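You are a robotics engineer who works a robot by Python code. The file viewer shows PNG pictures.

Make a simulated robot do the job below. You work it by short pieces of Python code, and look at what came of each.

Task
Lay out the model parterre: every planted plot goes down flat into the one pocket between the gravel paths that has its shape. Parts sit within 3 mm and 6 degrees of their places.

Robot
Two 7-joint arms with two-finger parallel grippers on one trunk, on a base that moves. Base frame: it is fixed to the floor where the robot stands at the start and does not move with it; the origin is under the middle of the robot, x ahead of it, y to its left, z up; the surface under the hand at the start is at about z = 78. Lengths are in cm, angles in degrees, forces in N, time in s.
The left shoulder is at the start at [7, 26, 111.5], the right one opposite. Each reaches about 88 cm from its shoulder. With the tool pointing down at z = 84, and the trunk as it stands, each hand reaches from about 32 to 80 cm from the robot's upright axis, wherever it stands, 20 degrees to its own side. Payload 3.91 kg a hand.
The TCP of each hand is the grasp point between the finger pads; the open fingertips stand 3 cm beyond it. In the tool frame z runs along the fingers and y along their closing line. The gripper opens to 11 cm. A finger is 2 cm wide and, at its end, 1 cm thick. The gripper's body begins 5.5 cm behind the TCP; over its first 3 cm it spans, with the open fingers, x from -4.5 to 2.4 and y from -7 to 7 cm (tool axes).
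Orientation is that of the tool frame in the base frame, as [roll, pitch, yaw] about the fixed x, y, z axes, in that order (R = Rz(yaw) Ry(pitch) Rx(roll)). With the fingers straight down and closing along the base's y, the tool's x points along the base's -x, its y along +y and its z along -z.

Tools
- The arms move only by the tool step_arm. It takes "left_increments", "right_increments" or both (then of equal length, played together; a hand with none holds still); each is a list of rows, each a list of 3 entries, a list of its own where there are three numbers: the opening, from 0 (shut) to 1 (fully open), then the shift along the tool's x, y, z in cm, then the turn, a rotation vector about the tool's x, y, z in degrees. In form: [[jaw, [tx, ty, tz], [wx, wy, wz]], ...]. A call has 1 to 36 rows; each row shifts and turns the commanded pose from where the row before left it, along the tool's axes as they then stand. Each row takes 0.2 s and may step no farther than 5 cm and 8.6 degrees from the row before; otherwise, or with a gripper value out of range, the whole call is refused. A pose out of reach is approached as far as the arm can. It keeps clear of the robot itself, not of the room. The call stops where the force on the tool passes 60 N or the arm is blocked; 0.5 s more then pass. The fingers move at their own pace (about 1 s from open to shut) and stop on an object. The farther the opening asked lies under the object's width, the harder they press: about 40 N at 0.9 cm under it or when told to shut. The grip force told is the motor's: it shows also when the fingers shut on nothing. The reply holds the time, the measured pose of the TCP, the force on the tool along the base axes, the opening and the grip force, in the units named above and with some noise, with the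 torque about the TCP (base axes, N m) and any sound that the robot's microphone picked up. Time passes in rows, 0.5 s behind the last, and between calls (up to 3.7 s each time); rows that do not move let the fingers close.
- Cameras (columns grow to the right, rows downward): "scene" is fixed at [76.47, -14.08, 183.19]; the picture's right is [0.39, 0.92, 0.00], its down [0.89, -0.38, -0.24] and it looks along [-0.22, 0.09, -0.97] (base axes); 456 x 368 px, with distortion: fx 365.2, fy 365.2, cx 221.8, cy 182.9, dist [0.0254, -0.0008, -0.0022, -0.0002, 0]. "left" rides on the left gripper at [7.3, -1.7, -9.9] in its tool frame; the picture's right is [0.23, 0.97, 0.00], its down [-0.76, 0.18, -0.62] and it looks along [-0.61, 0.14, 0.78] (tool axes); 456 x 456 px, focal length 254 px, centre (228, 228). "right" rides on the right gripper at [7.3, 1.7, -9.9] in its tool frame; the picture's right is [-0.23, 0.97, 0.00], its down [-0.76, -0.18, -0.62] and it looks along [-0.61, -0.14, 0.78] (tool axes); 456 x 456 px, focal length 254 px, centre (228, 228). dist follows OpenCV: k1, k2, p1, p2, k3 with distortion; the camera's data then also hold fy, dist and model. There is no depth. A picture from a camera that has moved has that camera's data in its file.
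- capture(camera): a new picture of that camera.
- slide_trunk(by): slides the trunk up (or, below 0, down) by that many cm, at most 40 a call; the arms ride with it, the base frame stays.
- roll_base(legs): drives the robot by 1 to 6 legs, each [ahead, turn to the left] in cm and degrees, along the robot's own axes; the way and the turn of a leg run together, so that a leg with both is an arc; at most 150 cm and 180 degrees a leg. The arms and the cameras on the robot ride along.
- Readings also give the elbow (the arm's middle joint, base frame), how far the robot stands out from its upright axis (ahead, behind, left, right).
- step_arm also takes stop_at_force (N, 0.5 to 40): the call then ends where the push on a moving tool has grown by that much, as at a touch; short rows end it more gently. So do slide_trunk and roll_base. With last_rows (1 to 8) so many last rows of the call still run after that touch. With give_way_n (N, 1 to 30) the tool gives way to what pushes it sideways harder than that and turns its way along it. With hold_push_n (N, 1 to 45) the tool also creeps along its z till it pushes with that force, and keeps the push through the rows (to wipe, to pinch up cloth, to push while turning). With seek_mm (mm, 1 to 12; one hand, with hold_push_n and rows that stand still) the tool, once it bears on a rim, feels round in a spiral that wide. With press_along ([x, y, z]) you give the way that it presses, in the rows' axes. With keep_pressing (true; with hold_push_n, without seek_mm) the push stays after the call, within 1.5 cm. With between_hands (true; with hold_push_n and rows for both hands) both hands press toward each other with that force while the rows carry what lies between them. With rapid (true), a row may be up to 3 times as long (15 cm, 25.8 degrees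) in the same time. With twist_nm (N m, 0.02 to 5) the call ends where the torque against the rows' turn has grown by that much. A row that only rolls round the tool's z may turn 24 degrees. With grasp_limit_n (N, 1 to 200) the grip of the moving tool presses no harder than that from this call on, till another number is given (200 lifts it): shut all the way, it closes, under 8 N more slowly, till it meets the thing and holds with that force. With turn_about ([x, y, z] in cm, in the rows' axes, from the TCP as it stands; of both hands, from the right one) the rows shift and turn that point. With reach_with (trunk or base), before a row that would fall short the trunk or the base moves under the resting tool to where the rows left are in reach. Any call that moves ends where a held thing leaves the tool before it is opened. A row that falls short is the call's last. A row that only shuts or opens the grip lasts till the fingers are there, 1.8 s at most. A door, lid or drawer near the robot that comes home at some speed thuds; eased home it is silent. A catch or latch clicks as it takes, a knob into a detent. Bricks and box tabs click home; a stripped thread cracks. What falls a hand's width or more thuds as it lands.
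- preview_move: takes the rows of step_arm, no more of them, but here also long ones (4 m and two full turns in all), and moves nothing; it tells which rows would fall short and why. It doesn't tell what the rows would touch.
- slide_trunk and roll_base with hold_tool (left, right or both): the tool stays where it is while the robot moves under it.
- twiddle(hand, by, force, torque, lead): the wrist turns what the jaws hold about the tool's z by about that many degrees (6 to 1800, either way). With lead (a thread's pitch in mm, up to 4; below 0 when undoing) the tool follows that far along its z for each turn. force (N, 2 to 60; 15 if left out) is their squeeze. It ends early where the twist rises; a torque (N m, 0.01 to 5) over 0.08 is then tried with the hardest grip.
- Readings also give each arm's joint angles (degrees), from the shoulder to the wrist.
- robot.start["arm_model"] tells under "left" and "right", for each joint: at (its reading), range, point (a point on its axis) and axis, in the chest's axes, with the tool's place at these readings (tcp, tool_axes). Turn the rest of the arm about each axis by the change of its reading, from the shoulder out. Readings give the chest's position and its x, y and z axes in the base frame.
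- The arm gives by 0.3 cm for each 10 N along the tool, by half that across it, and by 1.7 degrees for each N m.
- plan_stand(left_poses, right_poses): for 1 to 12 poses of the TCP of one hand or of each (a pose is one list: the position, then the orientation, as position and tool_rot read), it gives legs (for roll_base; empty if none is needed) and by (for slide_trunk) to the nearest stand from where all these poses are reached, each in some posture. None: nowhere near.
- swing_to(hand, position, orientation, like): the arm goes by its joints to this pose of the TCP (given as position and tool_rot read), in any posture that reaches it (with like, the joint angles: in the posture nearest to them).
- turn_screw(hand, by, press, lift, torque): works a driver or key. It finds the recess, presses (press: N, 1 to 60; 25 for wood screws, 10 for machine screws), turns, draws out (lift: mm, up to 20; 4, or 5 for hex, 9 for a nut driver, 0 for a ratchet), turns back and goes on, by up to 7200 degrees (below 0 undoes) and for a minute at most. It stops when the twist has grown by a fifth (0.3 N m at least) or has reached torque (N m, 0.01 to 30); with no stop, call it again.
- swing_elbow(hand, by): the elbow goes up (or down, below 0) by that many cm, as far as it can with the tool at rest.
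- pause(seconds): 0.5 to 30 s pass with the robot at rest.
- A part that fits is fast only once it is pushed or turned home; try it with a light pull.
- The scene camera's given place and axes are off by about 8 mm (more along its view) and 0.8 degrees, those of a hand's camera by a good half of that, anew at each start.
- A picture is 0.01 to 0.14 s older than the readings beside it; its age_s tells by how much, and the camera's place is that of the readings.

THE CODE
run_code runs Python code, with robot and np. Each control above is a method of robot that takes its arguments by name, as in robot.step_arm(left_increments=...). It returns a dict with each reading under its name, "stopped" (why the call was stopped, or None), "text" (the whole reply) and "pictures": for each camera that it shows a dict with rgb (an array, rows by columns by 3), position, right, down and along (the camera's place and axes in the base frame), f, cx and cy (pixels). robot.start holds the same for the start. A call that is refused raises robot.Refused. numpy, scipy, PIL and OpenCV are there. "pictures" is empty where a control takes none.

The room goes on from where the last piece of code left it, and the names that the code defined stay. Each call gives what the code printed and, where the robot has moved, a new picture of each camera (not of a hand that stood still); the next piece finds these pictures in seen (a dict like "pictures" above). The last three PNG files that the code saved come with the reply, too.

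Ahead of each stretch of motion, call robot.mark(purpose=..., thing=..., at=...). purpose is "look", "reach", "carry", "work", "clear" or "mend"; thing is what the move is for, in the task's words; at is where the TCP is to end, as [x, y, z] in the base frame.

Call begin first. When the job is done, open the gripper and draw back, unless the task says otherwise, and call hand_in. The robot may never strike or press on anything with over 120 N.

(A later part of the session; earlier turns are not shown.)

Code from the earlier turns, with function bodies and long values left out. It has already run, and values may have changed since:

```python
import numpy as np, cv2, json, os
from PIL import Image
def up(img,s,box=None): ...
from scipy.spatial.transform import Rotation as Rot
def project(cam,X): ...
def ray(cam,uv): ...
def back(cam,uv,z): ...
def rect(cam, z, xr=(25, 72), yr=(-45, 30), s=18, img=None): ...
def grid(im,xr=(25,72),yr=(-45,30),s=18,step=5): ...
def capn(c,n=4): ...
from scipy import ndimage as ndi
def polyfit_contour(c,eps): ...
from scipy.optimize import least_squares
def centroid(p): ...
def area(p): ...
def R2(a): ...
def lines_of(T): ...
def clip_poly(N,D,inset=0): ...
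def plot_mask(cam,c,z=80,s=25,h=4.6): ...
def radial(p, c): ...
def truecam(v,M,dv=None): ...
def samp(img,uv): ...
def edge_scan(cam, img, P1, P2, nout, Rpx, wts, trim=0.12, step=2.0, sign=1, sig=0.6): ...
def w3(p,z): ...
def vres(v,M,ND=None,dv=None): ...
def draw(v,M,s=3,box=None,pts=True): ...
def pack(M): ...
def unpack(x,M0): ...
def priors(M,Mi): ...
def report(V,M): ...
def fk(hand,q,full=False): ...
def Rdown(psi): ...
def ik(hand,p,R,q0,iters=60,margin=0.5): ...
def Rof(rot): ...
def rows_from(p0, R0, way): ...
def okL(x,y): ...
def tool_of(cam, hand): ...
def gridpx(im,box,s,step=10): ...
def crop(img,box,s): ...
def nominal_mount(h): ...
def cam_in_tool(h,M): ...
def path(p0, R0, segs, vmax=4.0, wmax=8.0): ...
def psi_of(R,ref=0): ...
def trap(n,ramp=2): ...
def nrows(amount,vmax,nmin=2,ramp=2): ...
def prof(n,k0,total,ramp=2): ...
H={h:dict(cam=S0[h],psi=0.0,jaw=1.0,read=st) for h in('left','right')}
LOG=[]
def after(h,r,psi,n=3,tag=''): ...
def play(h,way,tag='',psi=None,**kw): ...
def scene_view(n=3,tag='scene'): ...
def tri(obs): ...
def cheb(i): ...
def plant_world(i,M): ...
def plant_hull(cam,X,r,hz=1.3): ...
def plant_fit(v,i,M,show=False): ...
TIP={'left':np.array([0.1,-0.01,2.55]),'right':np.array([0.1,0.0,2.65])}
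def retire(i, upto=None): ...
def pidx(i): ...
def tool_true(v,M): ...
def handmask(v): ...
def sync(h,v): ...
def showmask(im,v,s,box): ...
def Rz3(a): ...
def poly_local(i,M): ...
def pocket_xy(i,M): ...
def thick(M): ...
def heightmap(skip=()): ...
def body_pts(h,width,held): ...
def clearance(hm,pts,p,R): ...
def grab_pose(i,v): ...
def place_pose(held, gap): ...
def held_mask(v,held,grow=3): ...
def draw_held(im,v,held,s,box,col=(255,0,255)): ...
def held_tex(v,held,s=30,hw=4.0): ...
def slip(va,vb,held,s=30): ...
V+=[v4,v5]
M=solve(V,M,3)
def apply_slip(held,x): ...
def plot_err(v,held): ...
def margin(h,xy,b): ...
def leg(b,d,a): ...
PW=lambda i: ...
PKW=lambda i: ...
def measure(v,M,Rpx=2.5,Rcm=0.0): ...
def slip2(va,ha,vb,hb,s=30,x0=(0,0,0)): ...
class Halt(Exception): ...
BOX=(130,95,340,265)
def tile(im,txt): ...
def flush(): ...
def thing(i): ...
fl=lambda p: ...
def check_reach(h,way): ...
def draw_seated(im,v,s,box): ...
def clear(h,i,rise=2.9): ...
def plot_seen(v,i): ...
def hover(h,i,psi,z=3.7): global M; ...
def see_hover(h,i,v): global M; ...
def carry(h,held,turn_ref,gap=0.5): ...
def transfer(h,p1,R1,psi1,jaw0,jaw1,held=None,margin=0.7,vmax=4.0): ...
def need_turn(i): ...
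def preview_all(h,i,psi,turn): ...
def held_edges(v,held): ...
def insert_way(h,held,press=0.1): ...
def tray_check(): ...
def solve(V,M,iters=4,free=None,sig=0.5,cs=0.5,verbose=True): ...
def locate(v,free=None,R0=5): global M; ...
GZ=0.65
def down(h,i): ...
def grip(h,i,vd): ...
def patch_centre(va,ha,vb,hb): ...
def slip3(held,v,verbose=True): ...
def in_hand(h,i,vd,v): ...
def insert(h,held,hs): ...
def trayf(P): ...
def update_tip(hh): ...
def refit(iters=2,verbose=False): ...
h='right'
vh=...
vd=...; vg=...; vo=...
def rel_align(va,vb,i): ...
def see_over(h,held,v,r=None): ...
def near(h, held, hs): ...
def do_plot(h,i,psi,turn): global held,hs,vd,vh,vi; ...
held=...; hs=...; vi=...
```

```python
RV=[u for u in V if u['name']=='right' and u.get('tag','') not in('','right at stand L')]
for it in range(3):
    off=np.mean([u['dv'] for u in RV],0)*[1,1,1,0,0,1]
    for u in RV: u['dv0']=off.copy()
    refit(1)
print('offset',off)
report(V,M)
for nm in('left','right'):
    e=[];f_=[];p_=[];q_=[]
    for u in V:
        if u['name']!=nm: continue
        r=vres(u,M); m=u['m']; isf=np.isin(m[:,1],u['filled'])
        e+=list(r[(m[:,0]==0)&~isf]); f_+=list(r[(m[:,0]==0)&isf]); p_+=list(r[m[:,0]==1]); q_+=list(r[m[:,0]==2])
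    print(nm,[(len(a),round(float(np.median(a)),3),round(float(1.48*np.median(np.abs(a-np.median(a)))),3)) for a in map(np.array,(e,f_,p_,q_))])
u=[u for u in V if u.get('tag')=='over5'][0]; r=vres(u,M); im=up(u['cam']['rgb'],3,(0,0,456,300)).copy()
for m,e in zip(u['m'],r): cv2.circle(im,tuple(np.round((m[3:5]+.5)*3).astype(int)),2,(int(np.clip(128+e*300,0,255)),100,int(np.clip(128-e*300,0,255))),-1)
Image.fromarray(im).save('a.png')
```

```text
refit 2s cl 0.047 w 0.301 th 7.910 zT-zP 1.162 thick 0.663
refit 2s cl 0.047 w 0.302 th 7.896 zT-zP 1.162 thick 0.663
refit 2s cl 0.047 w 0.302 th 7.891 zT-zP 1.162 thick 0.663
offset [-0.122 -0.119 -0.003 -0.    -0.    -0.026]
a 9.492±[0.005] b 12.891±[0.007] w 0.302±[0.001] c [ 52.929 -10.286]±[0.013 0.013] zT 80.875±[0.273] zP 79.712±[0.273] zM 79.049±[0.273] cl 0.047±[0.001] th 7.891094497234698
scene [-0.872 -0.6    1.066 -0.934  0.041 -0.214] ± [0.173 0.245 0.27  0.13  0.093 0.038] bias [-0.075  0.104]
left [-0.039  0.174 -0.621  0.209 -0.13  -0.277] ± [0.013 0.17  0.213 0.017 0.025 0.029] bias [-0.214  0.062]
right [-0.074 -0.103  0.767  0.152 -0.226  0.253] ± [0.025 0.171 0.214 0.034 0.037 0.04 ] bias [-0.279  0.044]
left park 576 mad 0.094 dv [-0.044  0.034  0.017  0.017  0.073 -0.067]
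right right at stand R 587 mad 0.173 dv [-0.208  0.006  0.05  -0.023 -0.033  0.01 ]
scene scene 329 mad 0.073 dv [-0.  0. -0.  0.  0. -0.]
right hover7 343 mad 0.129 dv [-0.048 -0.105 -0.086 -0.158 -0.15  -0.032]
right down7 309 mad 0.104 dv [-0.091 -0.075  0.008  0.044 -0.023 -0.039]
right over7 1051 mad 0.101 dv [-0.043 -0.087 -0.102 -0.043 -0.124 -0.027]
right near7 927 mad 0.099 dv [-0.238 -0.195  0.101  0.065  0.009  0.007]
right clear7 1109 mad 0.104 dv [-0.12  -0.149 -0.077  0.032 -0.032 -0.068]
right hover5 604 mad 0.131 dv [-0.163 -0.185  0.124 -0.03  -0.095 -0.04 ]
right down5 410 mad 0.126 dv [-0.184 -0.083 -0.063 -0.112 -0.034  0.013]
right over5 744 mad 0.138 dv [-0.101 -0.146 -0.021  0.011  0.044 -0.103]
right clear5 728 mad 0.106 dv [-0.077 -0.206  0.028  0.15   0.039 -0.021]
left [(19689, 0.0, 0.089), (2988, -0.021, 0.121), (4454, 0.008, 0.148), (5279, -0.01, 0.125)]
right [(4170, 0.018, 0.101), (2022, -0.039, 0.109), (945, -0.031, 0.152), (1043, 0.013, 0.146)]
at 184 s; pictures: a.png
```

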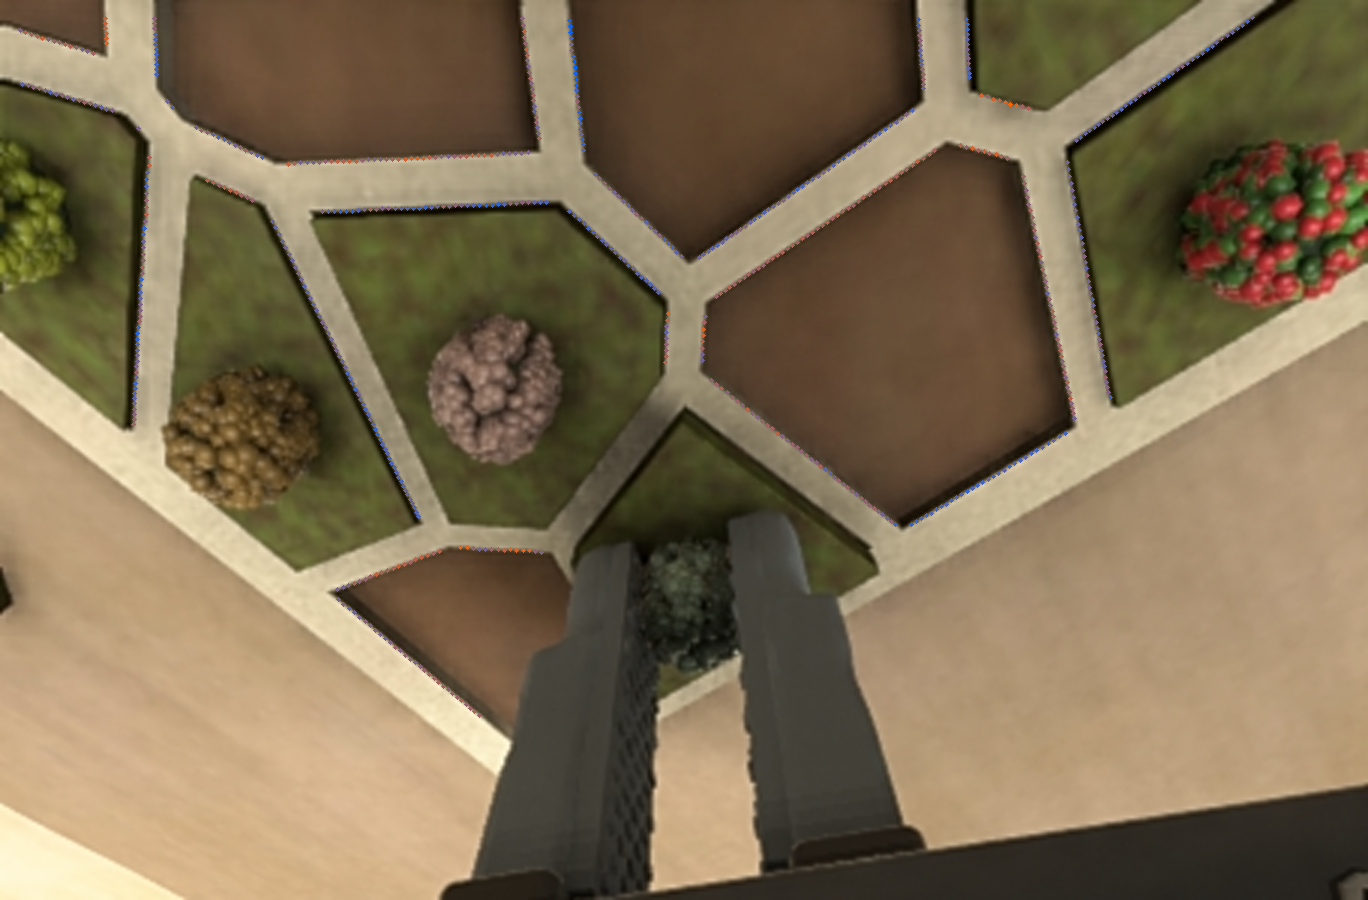

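```python
OFF={'right':off.copy(),'left':np.zeros(6)}
_after=after
def after(h,r,psi,n=4,tag=''):
    v=_after(h,r,psi,n,tag); v['dv']=OFF[h].copy(); v['dv0']=OFF[h].copy(); return v
sync('right',[u for u in V if u.get('tag')=='clear5'][0])
try: do_plot('right',9,75,121)
except Halt as e: print('HALT',e)
flush()
```

```text
hover9 t 185.8 stopped None | camTCP [71.3  -7.48 86.26] psi 75.12 tilt [-0.14  0.17] | read [71.4, -7.51, 86.33] [179.9, 0.2, -104.9] F [-0.3, 0.0, -0.7] w 3.74 g 0.1 q [104.2, 2.6, -122.4, 64.6, -66.5, 26.2, 82.2]
   fit (375, 0.107) (375, 0.087) dv [-0.127 -0.132  0.011  0.137 -0.101 -0.064] plot 112 0.06 moved [0.015 0.003] -0.03 plant [-0.22   0.122  1.04 ] was [-0.236 -0.016  1.05 ]
refit 2s cl 0.047 w 0.302 th 7.892 zT-zP 1.163 thick 0.663
down9 t 187.7 stopped None | camTCP [71.63 -7.49 82.79] psi 75.14 tilt [ 0.26 -0.57] | read [71.62, -7.6, 82.78] [-179.5, -0.5, -104.9] F [0.2, 0.0, -0.2] w 3.74 g 0.0 q [100.5, 1.7, -123.5, 62.4, -64.9, 23.8, 81.8]
   fit (256, 0.088) plot 93 0.07 plant from tips [-0.014  0.055 -0.805]
grip9 t 189.3 stopped None | camTCP [71.62 -7.52 82.9 ] psi 74.96 tilt [ 0.18 -0.54] | read [71.65, -7.64, 82.83] [-179.5, -0.5, -104.9] F [0.4, 0.1, -0.9] w 1.56 g 18.7 q [100.5, 1.7, -123.5, 62.3, -65.0, 23.9, 81.7]
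   hand moved [ 0.013 -0.043  0.066 -0.008 -0.058 -0.045]
   closing moved it by [ 0.106 -0.104] -0.21 texture [ 0.061  0.145 -0.128] corr 0.87 area 5.5 n 95 res 0.05 sd [0.003 0.003 0.062]
over9 t 193.7 stopped None | camTCP [ 57.11 -13.52  85.2 ] psi 196.34 tilt [0.29 0.8 ] | read [57.01, -13.56, 85.2] [-179.3, -0.4, 16.5] F [1.1, 0.6, -0.2] w 1.56 g 18.8 q [113.6, 17.7, -126.9, 112.5, -54.3, 10.1, -11.8]
   texture [ 0.001 -0.012  0.275] area 7.3 edges 6 0 -> [-0.    -0.007  0.095]
   fit (813, 0.131) dv [-0.164 -0.128 -0.033 -0.081  0.155  0.002] corr 0.89 err [-0.014  0.028  0.496] [0.13  0.228 0.084]
in9 t 196.1 stopped stopped in row 8 (right hand): the force on the tool changed by as much as was asked; the commanded pose now lies on the row's line, as far along as the tool got | camTCP [ 57.11 -13.4   84.24] psi 196.38 tilt [0.23 0.57] | read [56.96, -13.53, 84.26] [-179.5, -0.3, 16.4] F [0.5, -1.1, 0.5] w 1.56 g 18.6 q [112.8, 17.1, -128.0, 112.1, -53.2, 9.2, -11.8]
   texture [ 0.    -0.015  0.284] area 7.3 edges 6 0 -> [-0.    -0.01   0.097]
   fit (822, 0.125) corr 0.88 err [-0.016  0.046 -0.439] [-0.053  0.216  0.149]
clear9 t 197.9 stopped None | camTCP [ 57.05 -13.28  87.22] psi 196.36 tilt [0.22 0.65] | read [57.06, -13.49, 87.1] [-179.4, -0.3, 16.4] F [0.8, -0.1, -0.3] w 3.18 g 0.0 q [116.1, 17.7, -126.3, 112.9, -54.8, 12.5, -11.3]
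   fit (985, 0.136)
at 198 s; pictures: scene, right, steps.png
```

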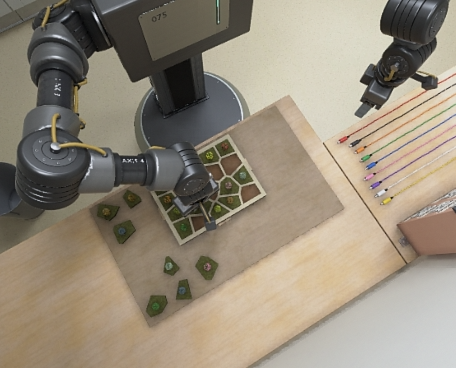

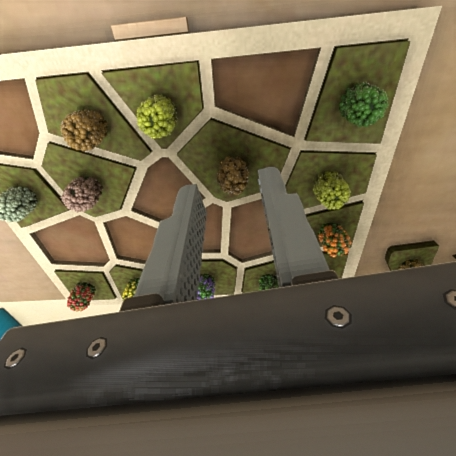

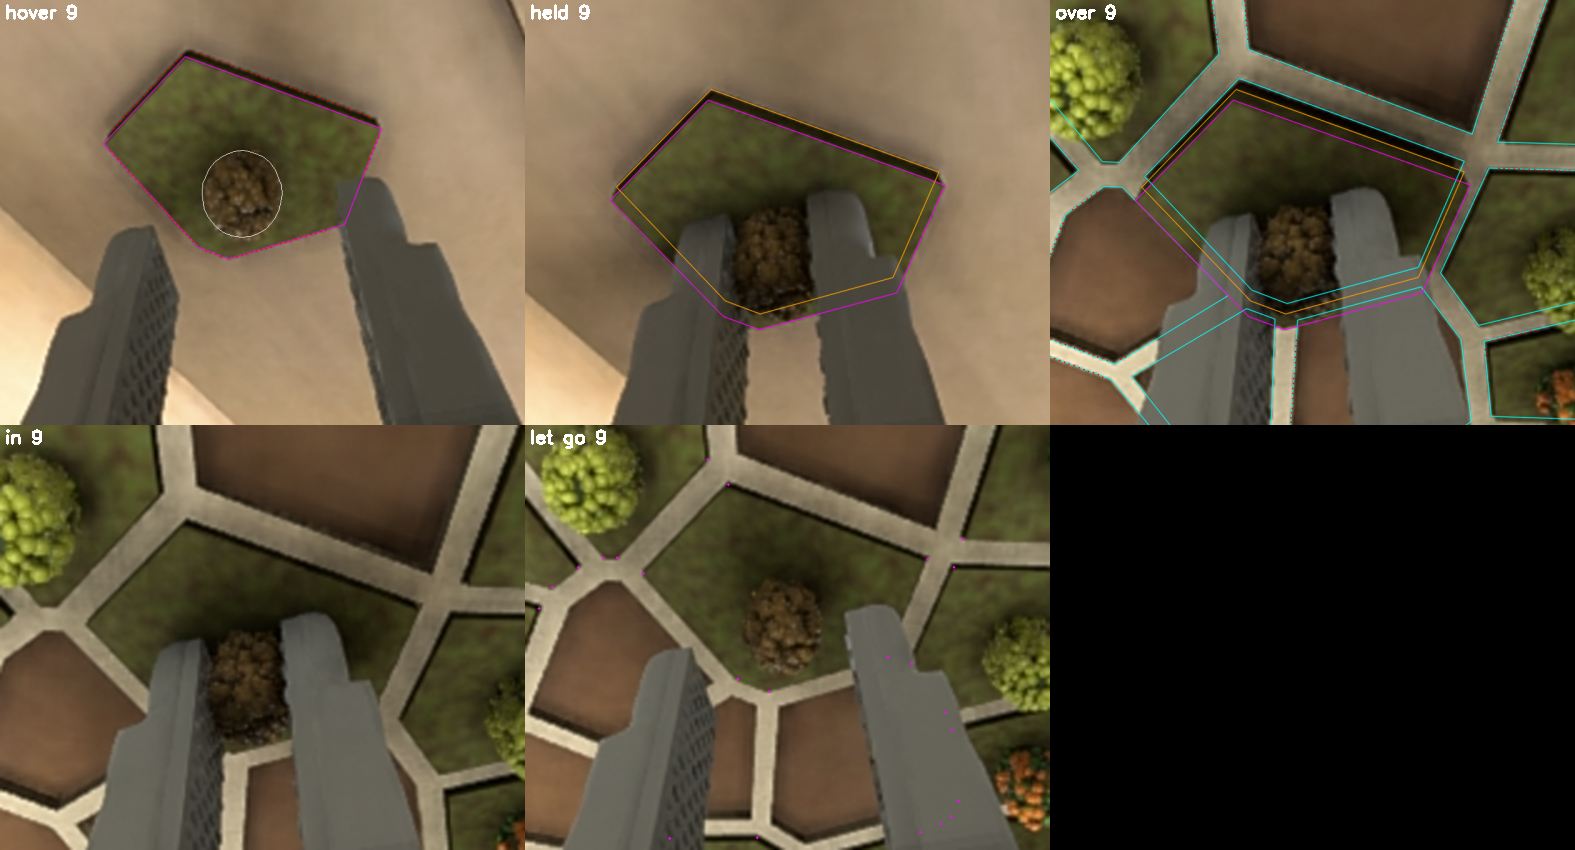

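```python
try: do_plot('right',10,210,-142)
except Halt as e: print('HALT',e)
flush()
```

```text
hover10 t 200.1 stopped None | camTCP [ 48.57 -38.21  85.75] psi 209.57 tilt [0.11 0.56] | read [48.37, -38.27, 85.88] [-179.6, -0.2, 29.7] F [0.6, -0.2, 0.6] w 3.76 g 0.2 q [119.9, 62.1, -129.3, 131.0, -71.5, 2.4, -51.2]
   fit (276, 0.272) (277, 0.247) dv [-0.116 -0.079 -0.02  -0.287  0.059  0.126] plot 100 0.09 moved [ 0.006 -0.024] 0.04 plant [-0.397 -0.511  1.17 ] was [-0.247 -0.472  1.05 ]
refit 2s cl 0.048 w 0.301 th 7.892 zT-zP 1.164 thick 0.661
down10 t 201.9 stopped None | camTCP [ 48.7  -38.04  83.19] psi 209.57 tilt [-0.07 -0.11] | read [48.59, -38.15, 83.17] [180.0, 0.2, 29.6] F [-0.4, -0.5, 0.1] w 3.76 g 0.1 q [115.3, 61.1, -129.8, 129.5, -69.3, -1.4, -51.7]
   fit (288, 0.166) plot 83 0.1 plant from tips [ 0.09   0.122 -0.433]
grip10 t 203.4 stopped None | camTCP [ 48.74 -38.05  83.24] psi 209.58 tilt [-0.12 -0.13] | read [48.64, -38.15, 83.22] [180.0, 0.3, 29.6] F [-0.1, 0.4, 1.5] w 1.58 g 18.1 q [115.3, 61.0, -129.7, 129.4, -69.4, -1.2, -51.7]
   hand moved [ 0.052  0.005  0.069 -0.034 -0.003  0.023]
   closing moved it by [-0.067  0.091] 0.23 texture [ 0.044 -0.098  0.806] corr 0.68 area 4.0 n 68 res 0.06 sd [0.003 0.004 0.087]
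over10 t 208.3 stopped None | camTCP [58.79  0.86 85.64] psi 67.17 tilt [0.21 0.31] | read [58.76, 0.79, 85.66] [-179.9, 0.4, -112.7] F [-0.7, 1.1, -0.2] w 1.58 g 18.9 q [103.7, 0.6, -110.1, 90.3, -69.6, 13.4, 116.5]
   texture [ 0.017  0.011 -0.383] area 4.2 edges 3 0 -> [ 0.011  0.01  -0.133]
   fit (302, 0.059) dv [ 0.007 -0.272 -0.001  0.1    0.14  -0.088] corr 0.92 err [-0.068  0.025  0.581] [ 0.097 -0.072 -0.05 ]
in10 t 210.2 stopped None | camTCP [58.98  0.65 84.7 ] psi 67.15 tilt [0.24 0.4 ] | read [58.93, 0.72, 84.57] [-179.9, 0.4, -112.7] F [0.3, -0.2, 3.6] w 1.58 g 18.4 q [102.6, 0.5, -110.6, 89.8, -69.2, 12.5, 116.0]
   texture [ 0.017  0.009 -0.618] area 4.2 edges 3 0 -> [ 0.009  0.008 -0.218]
   fit (309, 0.066) corr 0.91 err [ 0.005 -0.025 -0.429] [ 0.116 -0.06  -0.117]
clear10 t 211.8 stopped None | camTCP [58.97  0.63 87.42] psi 67.17 tilt [0.25 0.33] | read [59.02, 0.62, 87.26] [-179.9, 0.4, -112.7] F [0.4, -0.9, -0.3] w 3.18 g 0.1 q [105.2, 1.0, -108.8, 90.5, -71.0, 14.8, 116.2]
   fit (376, 0.107)
at 212 s; pictures: scene, right, steps.png
```

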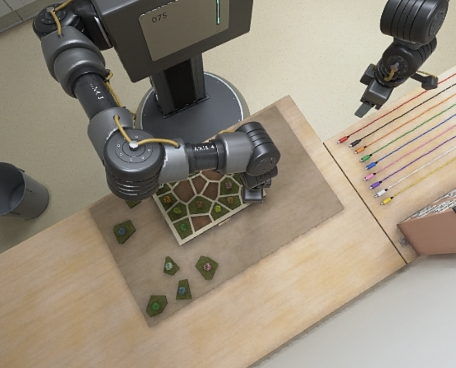

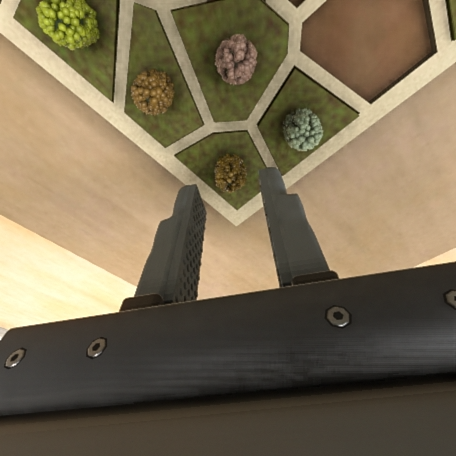

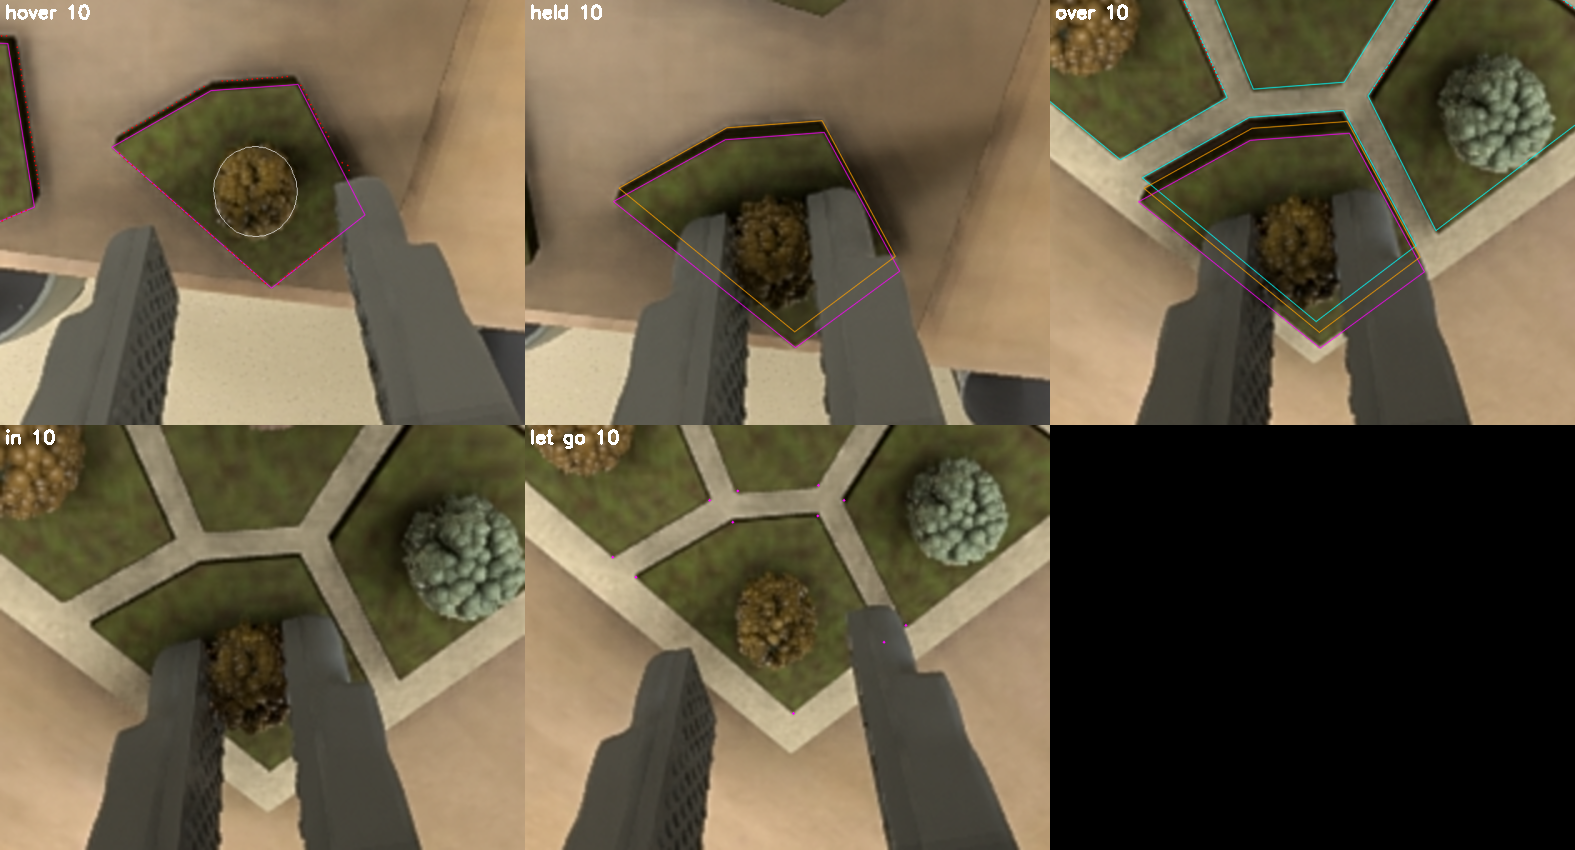

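```python
def see_over(h,held,v,r=None):
    i=held['i']; v.pop('hm',None); v['hm']=handmask(v)|held_mask(v,held,3); f0=locate(v); sync(h,v)
    x,cc,ar=slip3(held,v,False); hs=apply_slip(held,x); e=plot_err(v,hs); hs['err']=e
    print('   fit',f0,'dv',v['dv'],'corr %.2f'%cc,'err',*e)
    tile(draw_held(draw(v,M,4,BOX),v,hs,4,np.array(BOX)),'over %d'%i)
    if (r and r['stopped']) or f0[0]<120 or f0[1]>0.3 or cc<0.65 or np.abs(x[:2]).max()>0.1 or abs(x[2])>2.5 or np.abs(e[0][:2]).max()>0.7: raise Halt('over the pocket')
    if not any(u is v for u in V): V.append(v)
    return hs
try: do_plot('right',18,60,163)
except Halt as e: print('HALT',e)
flush()
```

```text
hover18 t 213.7 stopped None | camTCP [ 73.5  -18.17  85.71] psi 60.40 tilt [-0.22  0.11] | read [73.55, -18.37, 85.84] [179.8, 0.1, -119.5] F [-0.8, -0.7, 0.1] w 3.8 g 0.1 q [104.1, 13.8, -123.9, 65.4, -67.4, 25.0, 85.9]
   fit (330, 0.128) (334, 0.135) dv [ 0.028 -0.204  0.079  0.043 -0.001 -0.041] plot 92 0.09 moved [ 0.006 -0.019] -0.23 plant [-0.124 -0.078  1.19 ] was [-0.01   0.244  1.05 ]
refit 2s cl 0.048 w 0.301 th 7.887 zT-zP 1.165 thick 0.659
down18 t 215.4 stopped None | camTCP [ 73.69 -17.59  83.23] psi 60.46 tilt [-0.06 -0.  ] | read [73.76, -17.7, 83.39] [179.8, 0.0, -119.6] F [-0.5, 0.3, -0.3] w 3.8 g 0.0 q [101.3, 13.0, -123.8, 64.0, -66.0, 23.3, 86.2]
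   fit (255, 0.133) plot 97 0.12 plant from tips [ 0.106  0.014 -0.314]
grip18 t 217.0 stopped None | camTCP [ 73.75 -17.45  83.36] psi 60.03 tilt [-0.05 -0.03] | read [73.71, -17.77, 83.33] [179.8, -0.1, -119.9] F [0.2, 0.2, -0.1] w 1.59 g 19.2 q [101.2, 12.9, -123.8, 63.7, -66.1, 23.4, 86.2]
   hand moved [ 0.037  0.072  0.016 -0.05   0.021 -0.29 ]
   closing moved it by [ 0.109 -0.028] -0.64 texture [-0.087  0.053 -0.131] corr 0.76 area 8.0 n 87 res 0.22 sd [0.003 0.003 0.084]
over18 t 222.4 stopped None | camTCP [ 51.33 -16.24  85.72] psi 223.97 tilt [ 0.19 -0.35] | read [51.38, -16.32, 85.66] [179.6, 0.2, 44.0] F [0.4, -0.2, -0.6] w 1.59 g 19.0 q [116.0, 21.1, -127.1, 126.3, -54.9, 4.7, -31.4]
   texture [ 0.007 -0.005  0.208] area 8.9 edges 0 0 -> [ 0.005 -0.002  0.072]
   fit (757, 0.112) dv [-0.057 -0.111 -0.059 -0.052 -0.028 -0.031] corr 0.89 err [-0.006  0.044  0.543] [-0.325 -0.081  0.194]
in18 t 224.4 stopped None | camTCP [ 51.44 -16.22  84.66] psi 223.88 tilt [ 0.19 -0.26] | read [51.39, -16.3, 84.63] [179.7, 0.1, 44.0] F [-1.3, 0.4, 4.5] w 1.59 g 19.0 q [114.5, 21.1, -127.6, 125.9, -54.7, 3.1, -31.8]
   texture [ 0.008 -0.006  0.149] area 8.9 edges 0 0 -> [ 0.007 -0.004  0.05 ]
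   fit (769, 0.119) corr 0.90 err [-0.012 -0.037 -0.521] [-0.253 -0.115  0.125]
clear18 t 226.3 stopped None | camTCP [ 51.35 -16.29  87.4 ] psi 223.91 tilt [ 0.11 -0.44] | read [51.5, -16.32, 87.48] [179.6, 0.1, 44.0] F [0.7, -0.3, 0.4] w 3.2 g 0.0 q [118.1, 21.9, -125.7, 127.0, -56.0, 7.1, -31.1]
   fit (855, 0.145)
at 226 s; pictures: scene, right, steps.png
```

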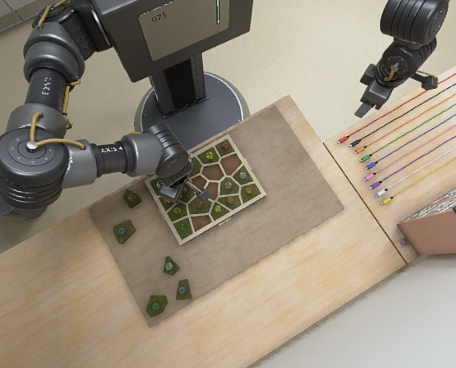

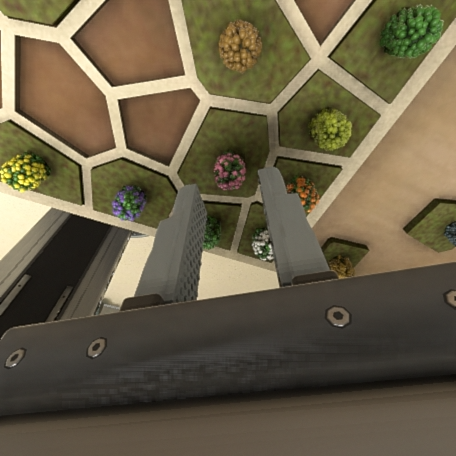

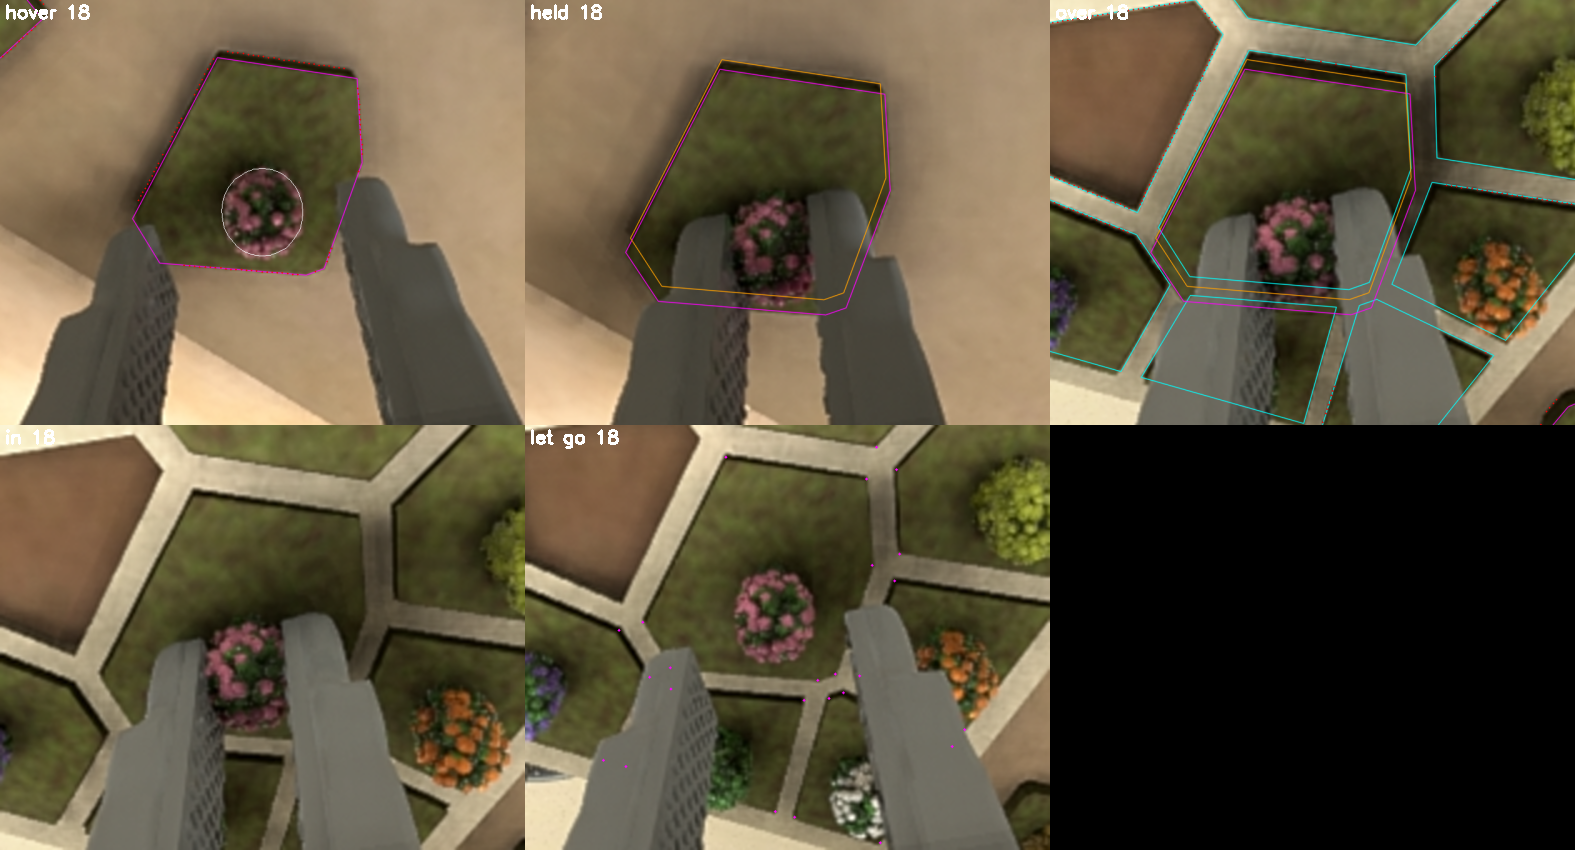

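```python
def hover(h,i,psi,z=3.7):
    R=Rdown(psi); p1=np.r_[PW(i),M['zP']+z]-R@TIP[h]
    way=transfer(h,p1+[0,0,0.25],R,psi,H[h]['jaw'],0.34)+[(0.34,p1+[0,0,0.08],R),(0.34,p1,R)]; check_reach(h,way)
    robot.mark(purpose='reach',thing=thing(i),at=fl(p1-[0,0,z-GZ]))
    v,r=play(h,way,'hover%d'%i,psi); see_hover(h,i,v); return v
try: do_plot('right',4,195,-63.5)
except Halt as e: print('HALT',e)
flush()
```

```text
hover4 t 229.1 stopped None | camTCP [ 77.61 -34.27  86.05] psi 194.71 tilt [-0.19  0.19] | read [77.51, -34.41, 86.08] [-179.8, 0.2, 14.7] F [0.0, 0.0, -0.2] w 3.74 g 0.1 q [102.8, 21.0, -134.8, 47.5, -66.7, 35.6, -71.7]
   fit (247, 0.142) (251, 0.124) dv [-0.19  -0.171  0.029 -0.025 -0.01  -0.03 ] plot 98 0.11 moved [ 0.017 -0.011] 0.26 plant [ 0.284 -0.43   1.075] was [ 0.202 -0.184  1.05 ]
refit 3s cl 0.047 w 0.302 th 7.895 zT-zP 1.166 thick 0.658
down4 t 230.9 stopped None | camTCP [ 77.91 -34.25  82.76] psi 194.72 tilt [ 0.15 -0.12] | read [77.84, -34.3, 82.75] [179.8, -0.2, 14.7] F [0.4, 0.6, 0.2] w 3.74 g 0.1 q [98.2, 20.6, -131.6, 44.1, -66.4, 32.4, -73.2]
   fit (193, 0.109) plot 78 0.06 plant from tips [-0.025 -0.018 -0.758]
grip4 t 232.5 stopped None | camTCP [ 77.92 -34.29  82.79] psi 194.69 tilt [ 0.11 -0.12] | read [77.84, -34.34, 82.78] [179.8, -0.2, 14.7] F [0.2, -0.5, -0.8] w 1.55 g 19.6 q [98.2, 20.6, -131.7, 43.9, -66.4, 32.5, -73.3]
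   hand moved [ 0.017 -0.036  0.047 -0.012  0.074 -0.031]
   closing moved it by [-0.021 -0.075] -0.11 texture [-0.055 -0.045 -0.02 ] corr 0.61 area 2.5 n 66 res 0.10 sd [0.004 0.005 0.133]
over4 t 235.9 stopped None | camTCP [49.88 -6.54 85.31] psi 131.33 tilt [ 0.03 -0.47] | read [49.84, -6.78, 85.41] [179.7, -0.4, -48.6] F [-0.1, 0.9, -0.5] w 1.55 g 19.9 q [105.0, 10.6, -109.4, 119.6, -69.0, 5.2, 70.0]
   texture [-0.006 -0.006 -0.224] area 3.3 edges 0 3 -> [-0.008 -0.005 -0.062]
   fit (885, 0.141) dv [-0.06  -0.228  0.042 -0.092  0.173 -0.106] corr 0.85 err [-0.043 -0.037  0.638] [-0.257  0.126 -0.039]
in4 t 237.8 stopped None | camTCP [49.98 -6.62 84.35] psi 131.21 tilt [-0.01 -0.53] | read [49.83, -6.58, 84.23] [179.7, -0.4, -48.7] F [1.4, -1.7, 2.6] w 1.55 g 18.9 q [103.6, 10.3, -110.0, 119.1, -68.7, 3.6, 69.7]
   texture [-0.006 -0.007 -0.058] area 3.3 edges 0 2 -> [-0.006 -0.007 -0.018]
   fit (908, 0.137) corr 0.86 err [-0.056  0.005 -0.457] [-0.196  0.056  0.025]
clear4 t 239.7 stopped None | camTCP [49.91 -6.7  87.16] psi 131.30 tilt [ 0.03 -0.49] | read [49.8, -6.73, 87.05] [179.7, -0.4, -48.7] F [0.8, -0.1, 0.4] w 3.17 g 0.0 q [107.8, 11.1, -108.3, 120.6, -69.0, 7.9, 70.7]
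   fit (890, 0.134)
at 240 s; pictures: scene, right, steps.png
```

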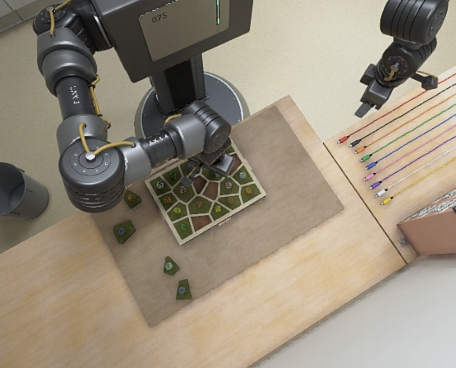

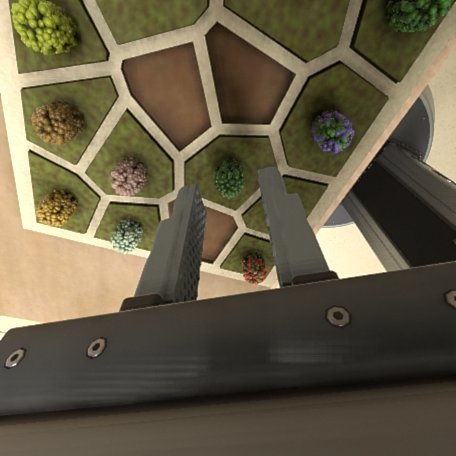

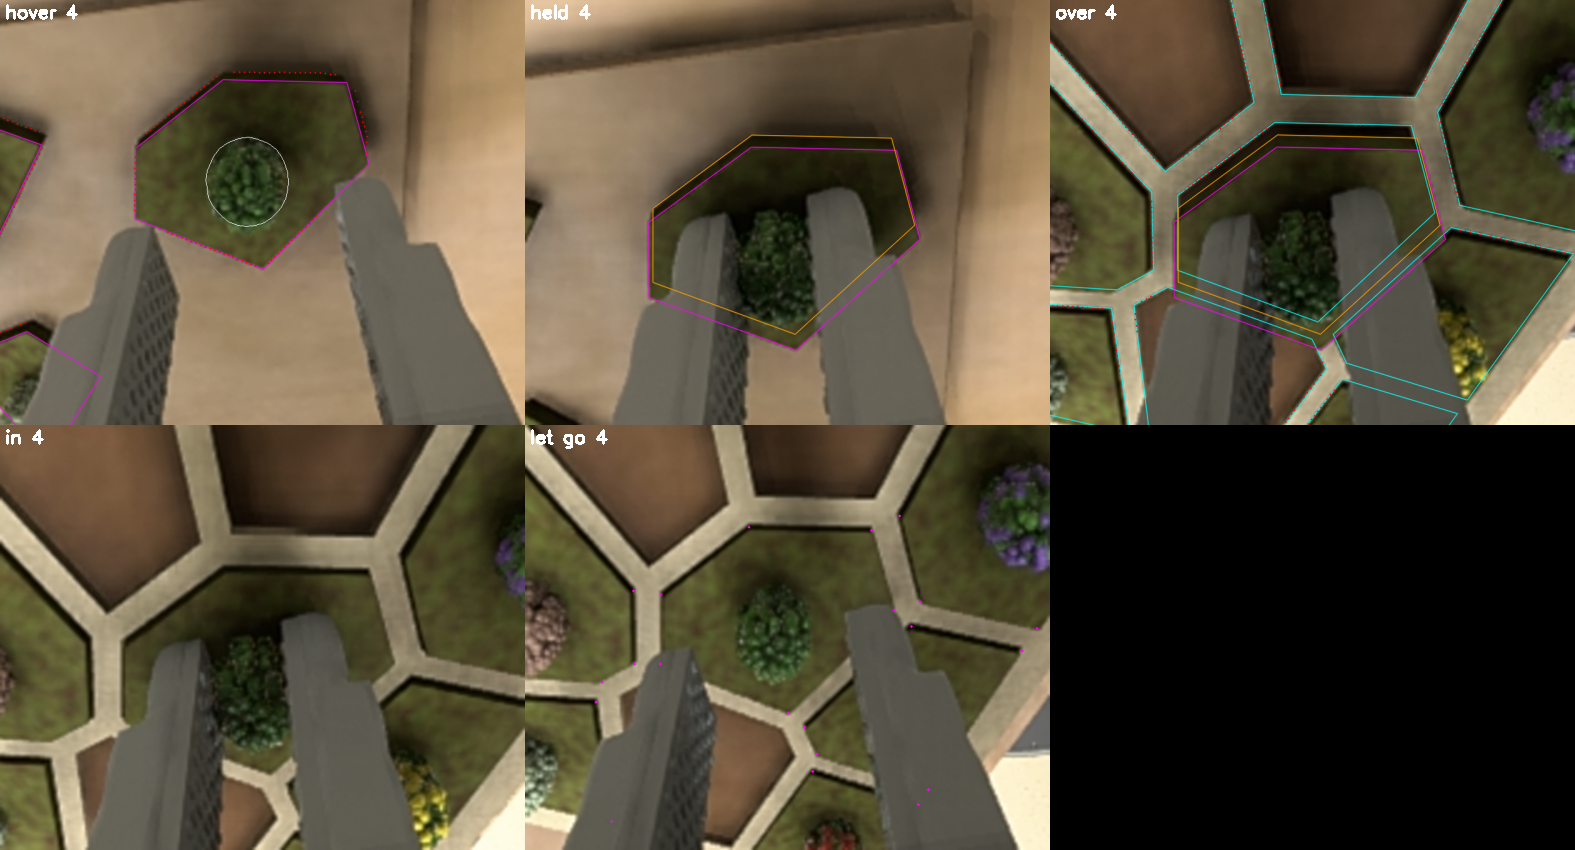

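```python
try: do_plot('right',14,128,-75)
except Halt as e: print('HALT',e)
flush()
```

```text
hover14 t 242.7 stopped None | camTCP [ 76.58 -25.99  85.94] psi 128.29 tilt [-0.13 -0.03] | read [76.52, -26.05, 85.91] [179.9, 0.1, -51.6] F [-0.5, -0.6, -0.1] w 3.76 g 0.1 q [102.7, 17.2, -127.6, 54.5, -68.5, 29.2, 4.5]
   fit (137, 0.094) (136, 0.078) dv [-0.079 -0.167 -0.021 -0.016 -0.009  0.016] plot 96 0.06 moved [ 0.033 -0.001] -0.01 plant [-0.504  0.128  1.15 ] was [-0.444  0.287  1.05 ]
refit 4s cl 0.047 w 0.301 th 7.893 zT-zP 1.166 thick 0.658
down14 t 244.4 stopped None | camTCP [ 76.8  -26.3   82.93] psi 128.38 tilt [-0.07 -0.08] | read [76.81, -26.45, 82.97] [179.9, 0.1, -51.7] F [-0.3, 0.5, 1.6] w 3.76 g 0.1 q [99.5, 16.9, -127.9, 52.7, -66.3, 28.1, 4.2]
   fit (117, 0.1) plot 82 0.11 plant from tips [-0.038  0.065 -0.619]
grip14 t 245.9 stopped None | camTCP [ 76.82 -26.25  82.91] psi 128.37 tilt [-0.07 -0.09] | read [76.83, -26.4, 82.96] [179.9, 0.0, -51.7] F [-0.4, -0.5, 1.0] w 1.55 g 19.3 q [99.4, 16.8, -127.9, 52.4, -66.3, 28.2, 4.1]
   hand moved [ 0.018  0.049 -0.021  0.036 -0.014  0.044]
   closing moved it by [0.116 0.083] 0.14 texture [ 0.14  -0.128 -1.625] corr 0.62 area 2.8 n 56 res 0.06 sd [0.005 0.006 0.095]
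over14 t 249.3 stopped None | camTCP [ 61.3  -14.74  85.5 ] psi 53.38 tilt [ 0.07 -0.12] | read [61.18, -14.81, 85.44] [-179.9, -0.1, -126.5] F [-0.9, 0.2, 0.5] w 1.55 g 19.4 q [105.1, 21.6, -114.4, 101.5, -69.0, 10.0, 119.3]
   texture [ 0.052 -0.012 -0.906] area 3.1 edges 2 4 -> [ 0.032 -0.006 -0.186]
   fit (609, 0.134) dv [-0.17  -0.15  -0.072 -0.035  0.062 -0.018] corr 0.86 err [-0.063  0.054  0.628] [-0.231 -0.009 -0.236]
in14 t 251.1 stopped None | camTCP [ 61.26 -14.89  84.4 ] psi 53.45 tilt [ 0.09 -0.04] | read [61.3, -14.93, 84.29] [-179.9, 0.0, -126.5] F [-0.4, 2.0, 1.7] w 1.55 g 19.3 q [103.9, 21.7, -114.8, 101.0, -68.4, 8.9, 118.7]
   texture [ 0.055 -0.01  -0.655] area 3.1 edges 2 2 -> [ 0.039 -0.005 -0.123]
   fit (510, 0.103) corr 0.85 err [ 0.064 -0.055 -0.44 ] [-0.119  0.039 -0.185]
clear14 t 252.7 stopped None | camTCP [ 61.28 -14.71  87.01] psi 53.36 tilt [ 0.2  -0.03] | read [61.28, -14.88, 87.17] [-179.9, 0.1, -126.7] F [0.5, 0.5, 0.6] w 3.16 g 0.0 q [106.6, 22.1, -113.2, 101.8, -70.5, 11.5, 119.1]
   fit (650, 0.141)
at 253 s; pictures: scene, right, steps.png
```

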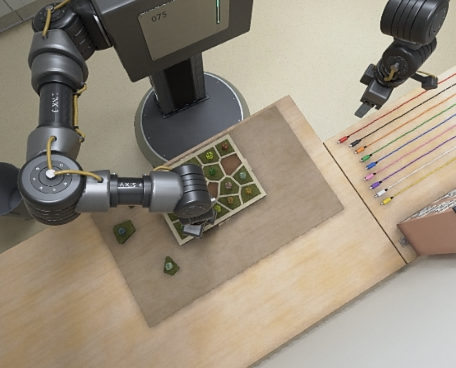

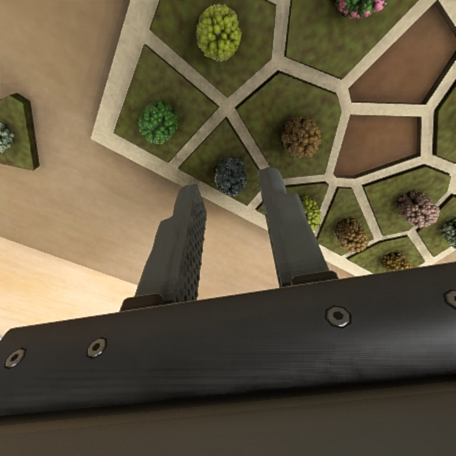

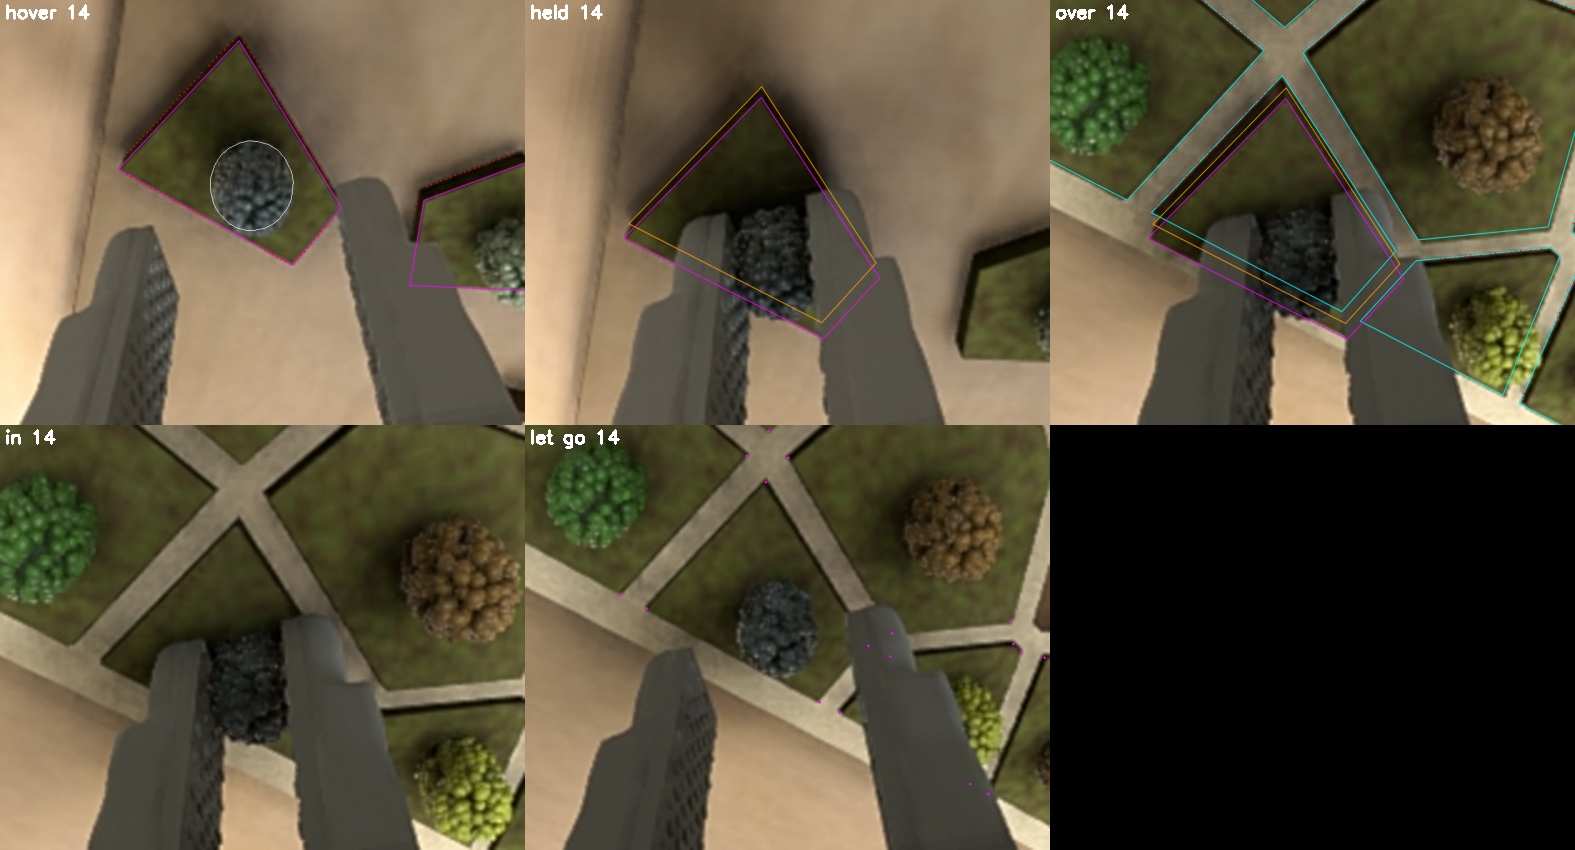

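```python
try: do_plot('right',19,35,158)
except Halt as e: print('HALT',e)
flush()
```

```text
hover19 t 254.4 stopped None | camTCP [ 69.59 -27.31  85.96] psi 35.17 tilt [0.09 0.19] | read [69.53, -27.36, 86.19] [179.9, 0.0, -144.8] F [1.2, 0.2, -0.1] w 3.73 g 0.1 q [106.3, 30.1, -120.6, 82.1, -69.6, 17.0, 110.1]
   fit (171, 0.111) (171, 0.088) dv [-0.226 -0.147  0.138 -0.057 -0.018 -0.056] plot 92 0.1 moved [-0.013 -0.024] 0.01 plant [0.324 0.061 1.215] was [ 0.333 -0.024  1.05 ]
refit 5s cl 0.048 w 0.301 th 7.896 zT-zP 1.166 thick 0.657
down19 t 256.1 stopped None | camTCP [ 69.62 -27.24  82.88] psi 35.35 tilt [0.13 0.11] | read [69.61, -27.3, 83.03] [180.0, 0.1, -144.8] F [0.9, 0.1, 0.1] w 3.73 g 0.1 q [102.9, 29.9, -120.7, 81.3, -67.5, 14.5, 110.0]
   fit (138, 0.108) plot 79 0.09 plant from tips [ 0.078 -0.085 -0.578]
grip19 t 257.7 stopped None | camTCP [ 69.63 -27.2   82.9 ] psi 35.34 tilt [0.12 0.11] | read [69.62, -27.25, 83.05] [180.0, 0.1, -144.8] F [-0.5, 1.1, 0.3] w 1.57 g 19.4 q [102.9, 29.8, -120.6, 81.2, -67.6, 14.6, 110.0]
   hand moved [ 0.005  0.02   0.022  0.089  0.007 -0.009]
   closing moved it by [-0.033  0.07 ] -0.28 texture [ 0.017 -0.077 -0.478] corr 0.79 area 1.8 n 46 res 0.05 sd [0.012 0.006 0.116]
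over19 t 262.9 stopped None | camTCP [ 51.39 -11.52  85.5 ] psi 193.55 tilt [-0.3  -0.11] | read [51.28, -11.55, 85.45] [-180.0, 0.5, 13.7] F [0.0, -0.4, -0.4] w 1.57 g 19.4 q [112.5, 15.3, -121.3, 122.3, -57.8, 6.2, 2.9]
   texture [ 0.01  -0.016  0.163] area 1.8 edges 13 6 -> [ 0.011 -0.012  0.006]
   fit (868, 0.1) dv [-0.2    0.009 -0.071 -0.01   0.053  0.019] corr 0.88 err [-0.092 -0.135  0.567] [-0.027  0.179 -0.114]
in19 t 265.2 stopped stopped in row 8 (right hand): the force on the tool changed by as much as was asked; the commanded pose now lies on the row's line, as far along as the tool got | camTCP [ 51.43 -11.24  84.51] psi 193.51 tilt [-0.29 -0.16] | read [51.39, -11.28, 84.47] [179.9, 0.3, 13.6] F [-0.2, -0.2, 0.5] w 1.57 g 19.3 q [111.1, 14.9, -121.7, 121.5, -57.7, 5.0, 2.4]
   texture [ 0.012 -0.019  0.168] area 1.8 edges 13 5 -> [ 0.013 -0.015  0.004]
   fit (816, 0.127) corr 0.89 err [ 0.032  0.005 -0.455] [-0.035  0.129 -0.138]
clear19 t 266.8 stopped None | camTCP [ 51.53 -11.26  87.22] psi 193.54 tilt [-0.28 -0.13] | read [51.4, -11.28, 87.27] [180.0, 0.3, 13.6] F [-0.4, -0.5, 0.8] w 3.16 g 0.0 q [114.4, 15.8, -119.7, 122.5, -58.9, 8.7, 3.1]
   fit (925, 0.125)
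at 267 s; pictures: scene, right, steps.png
```

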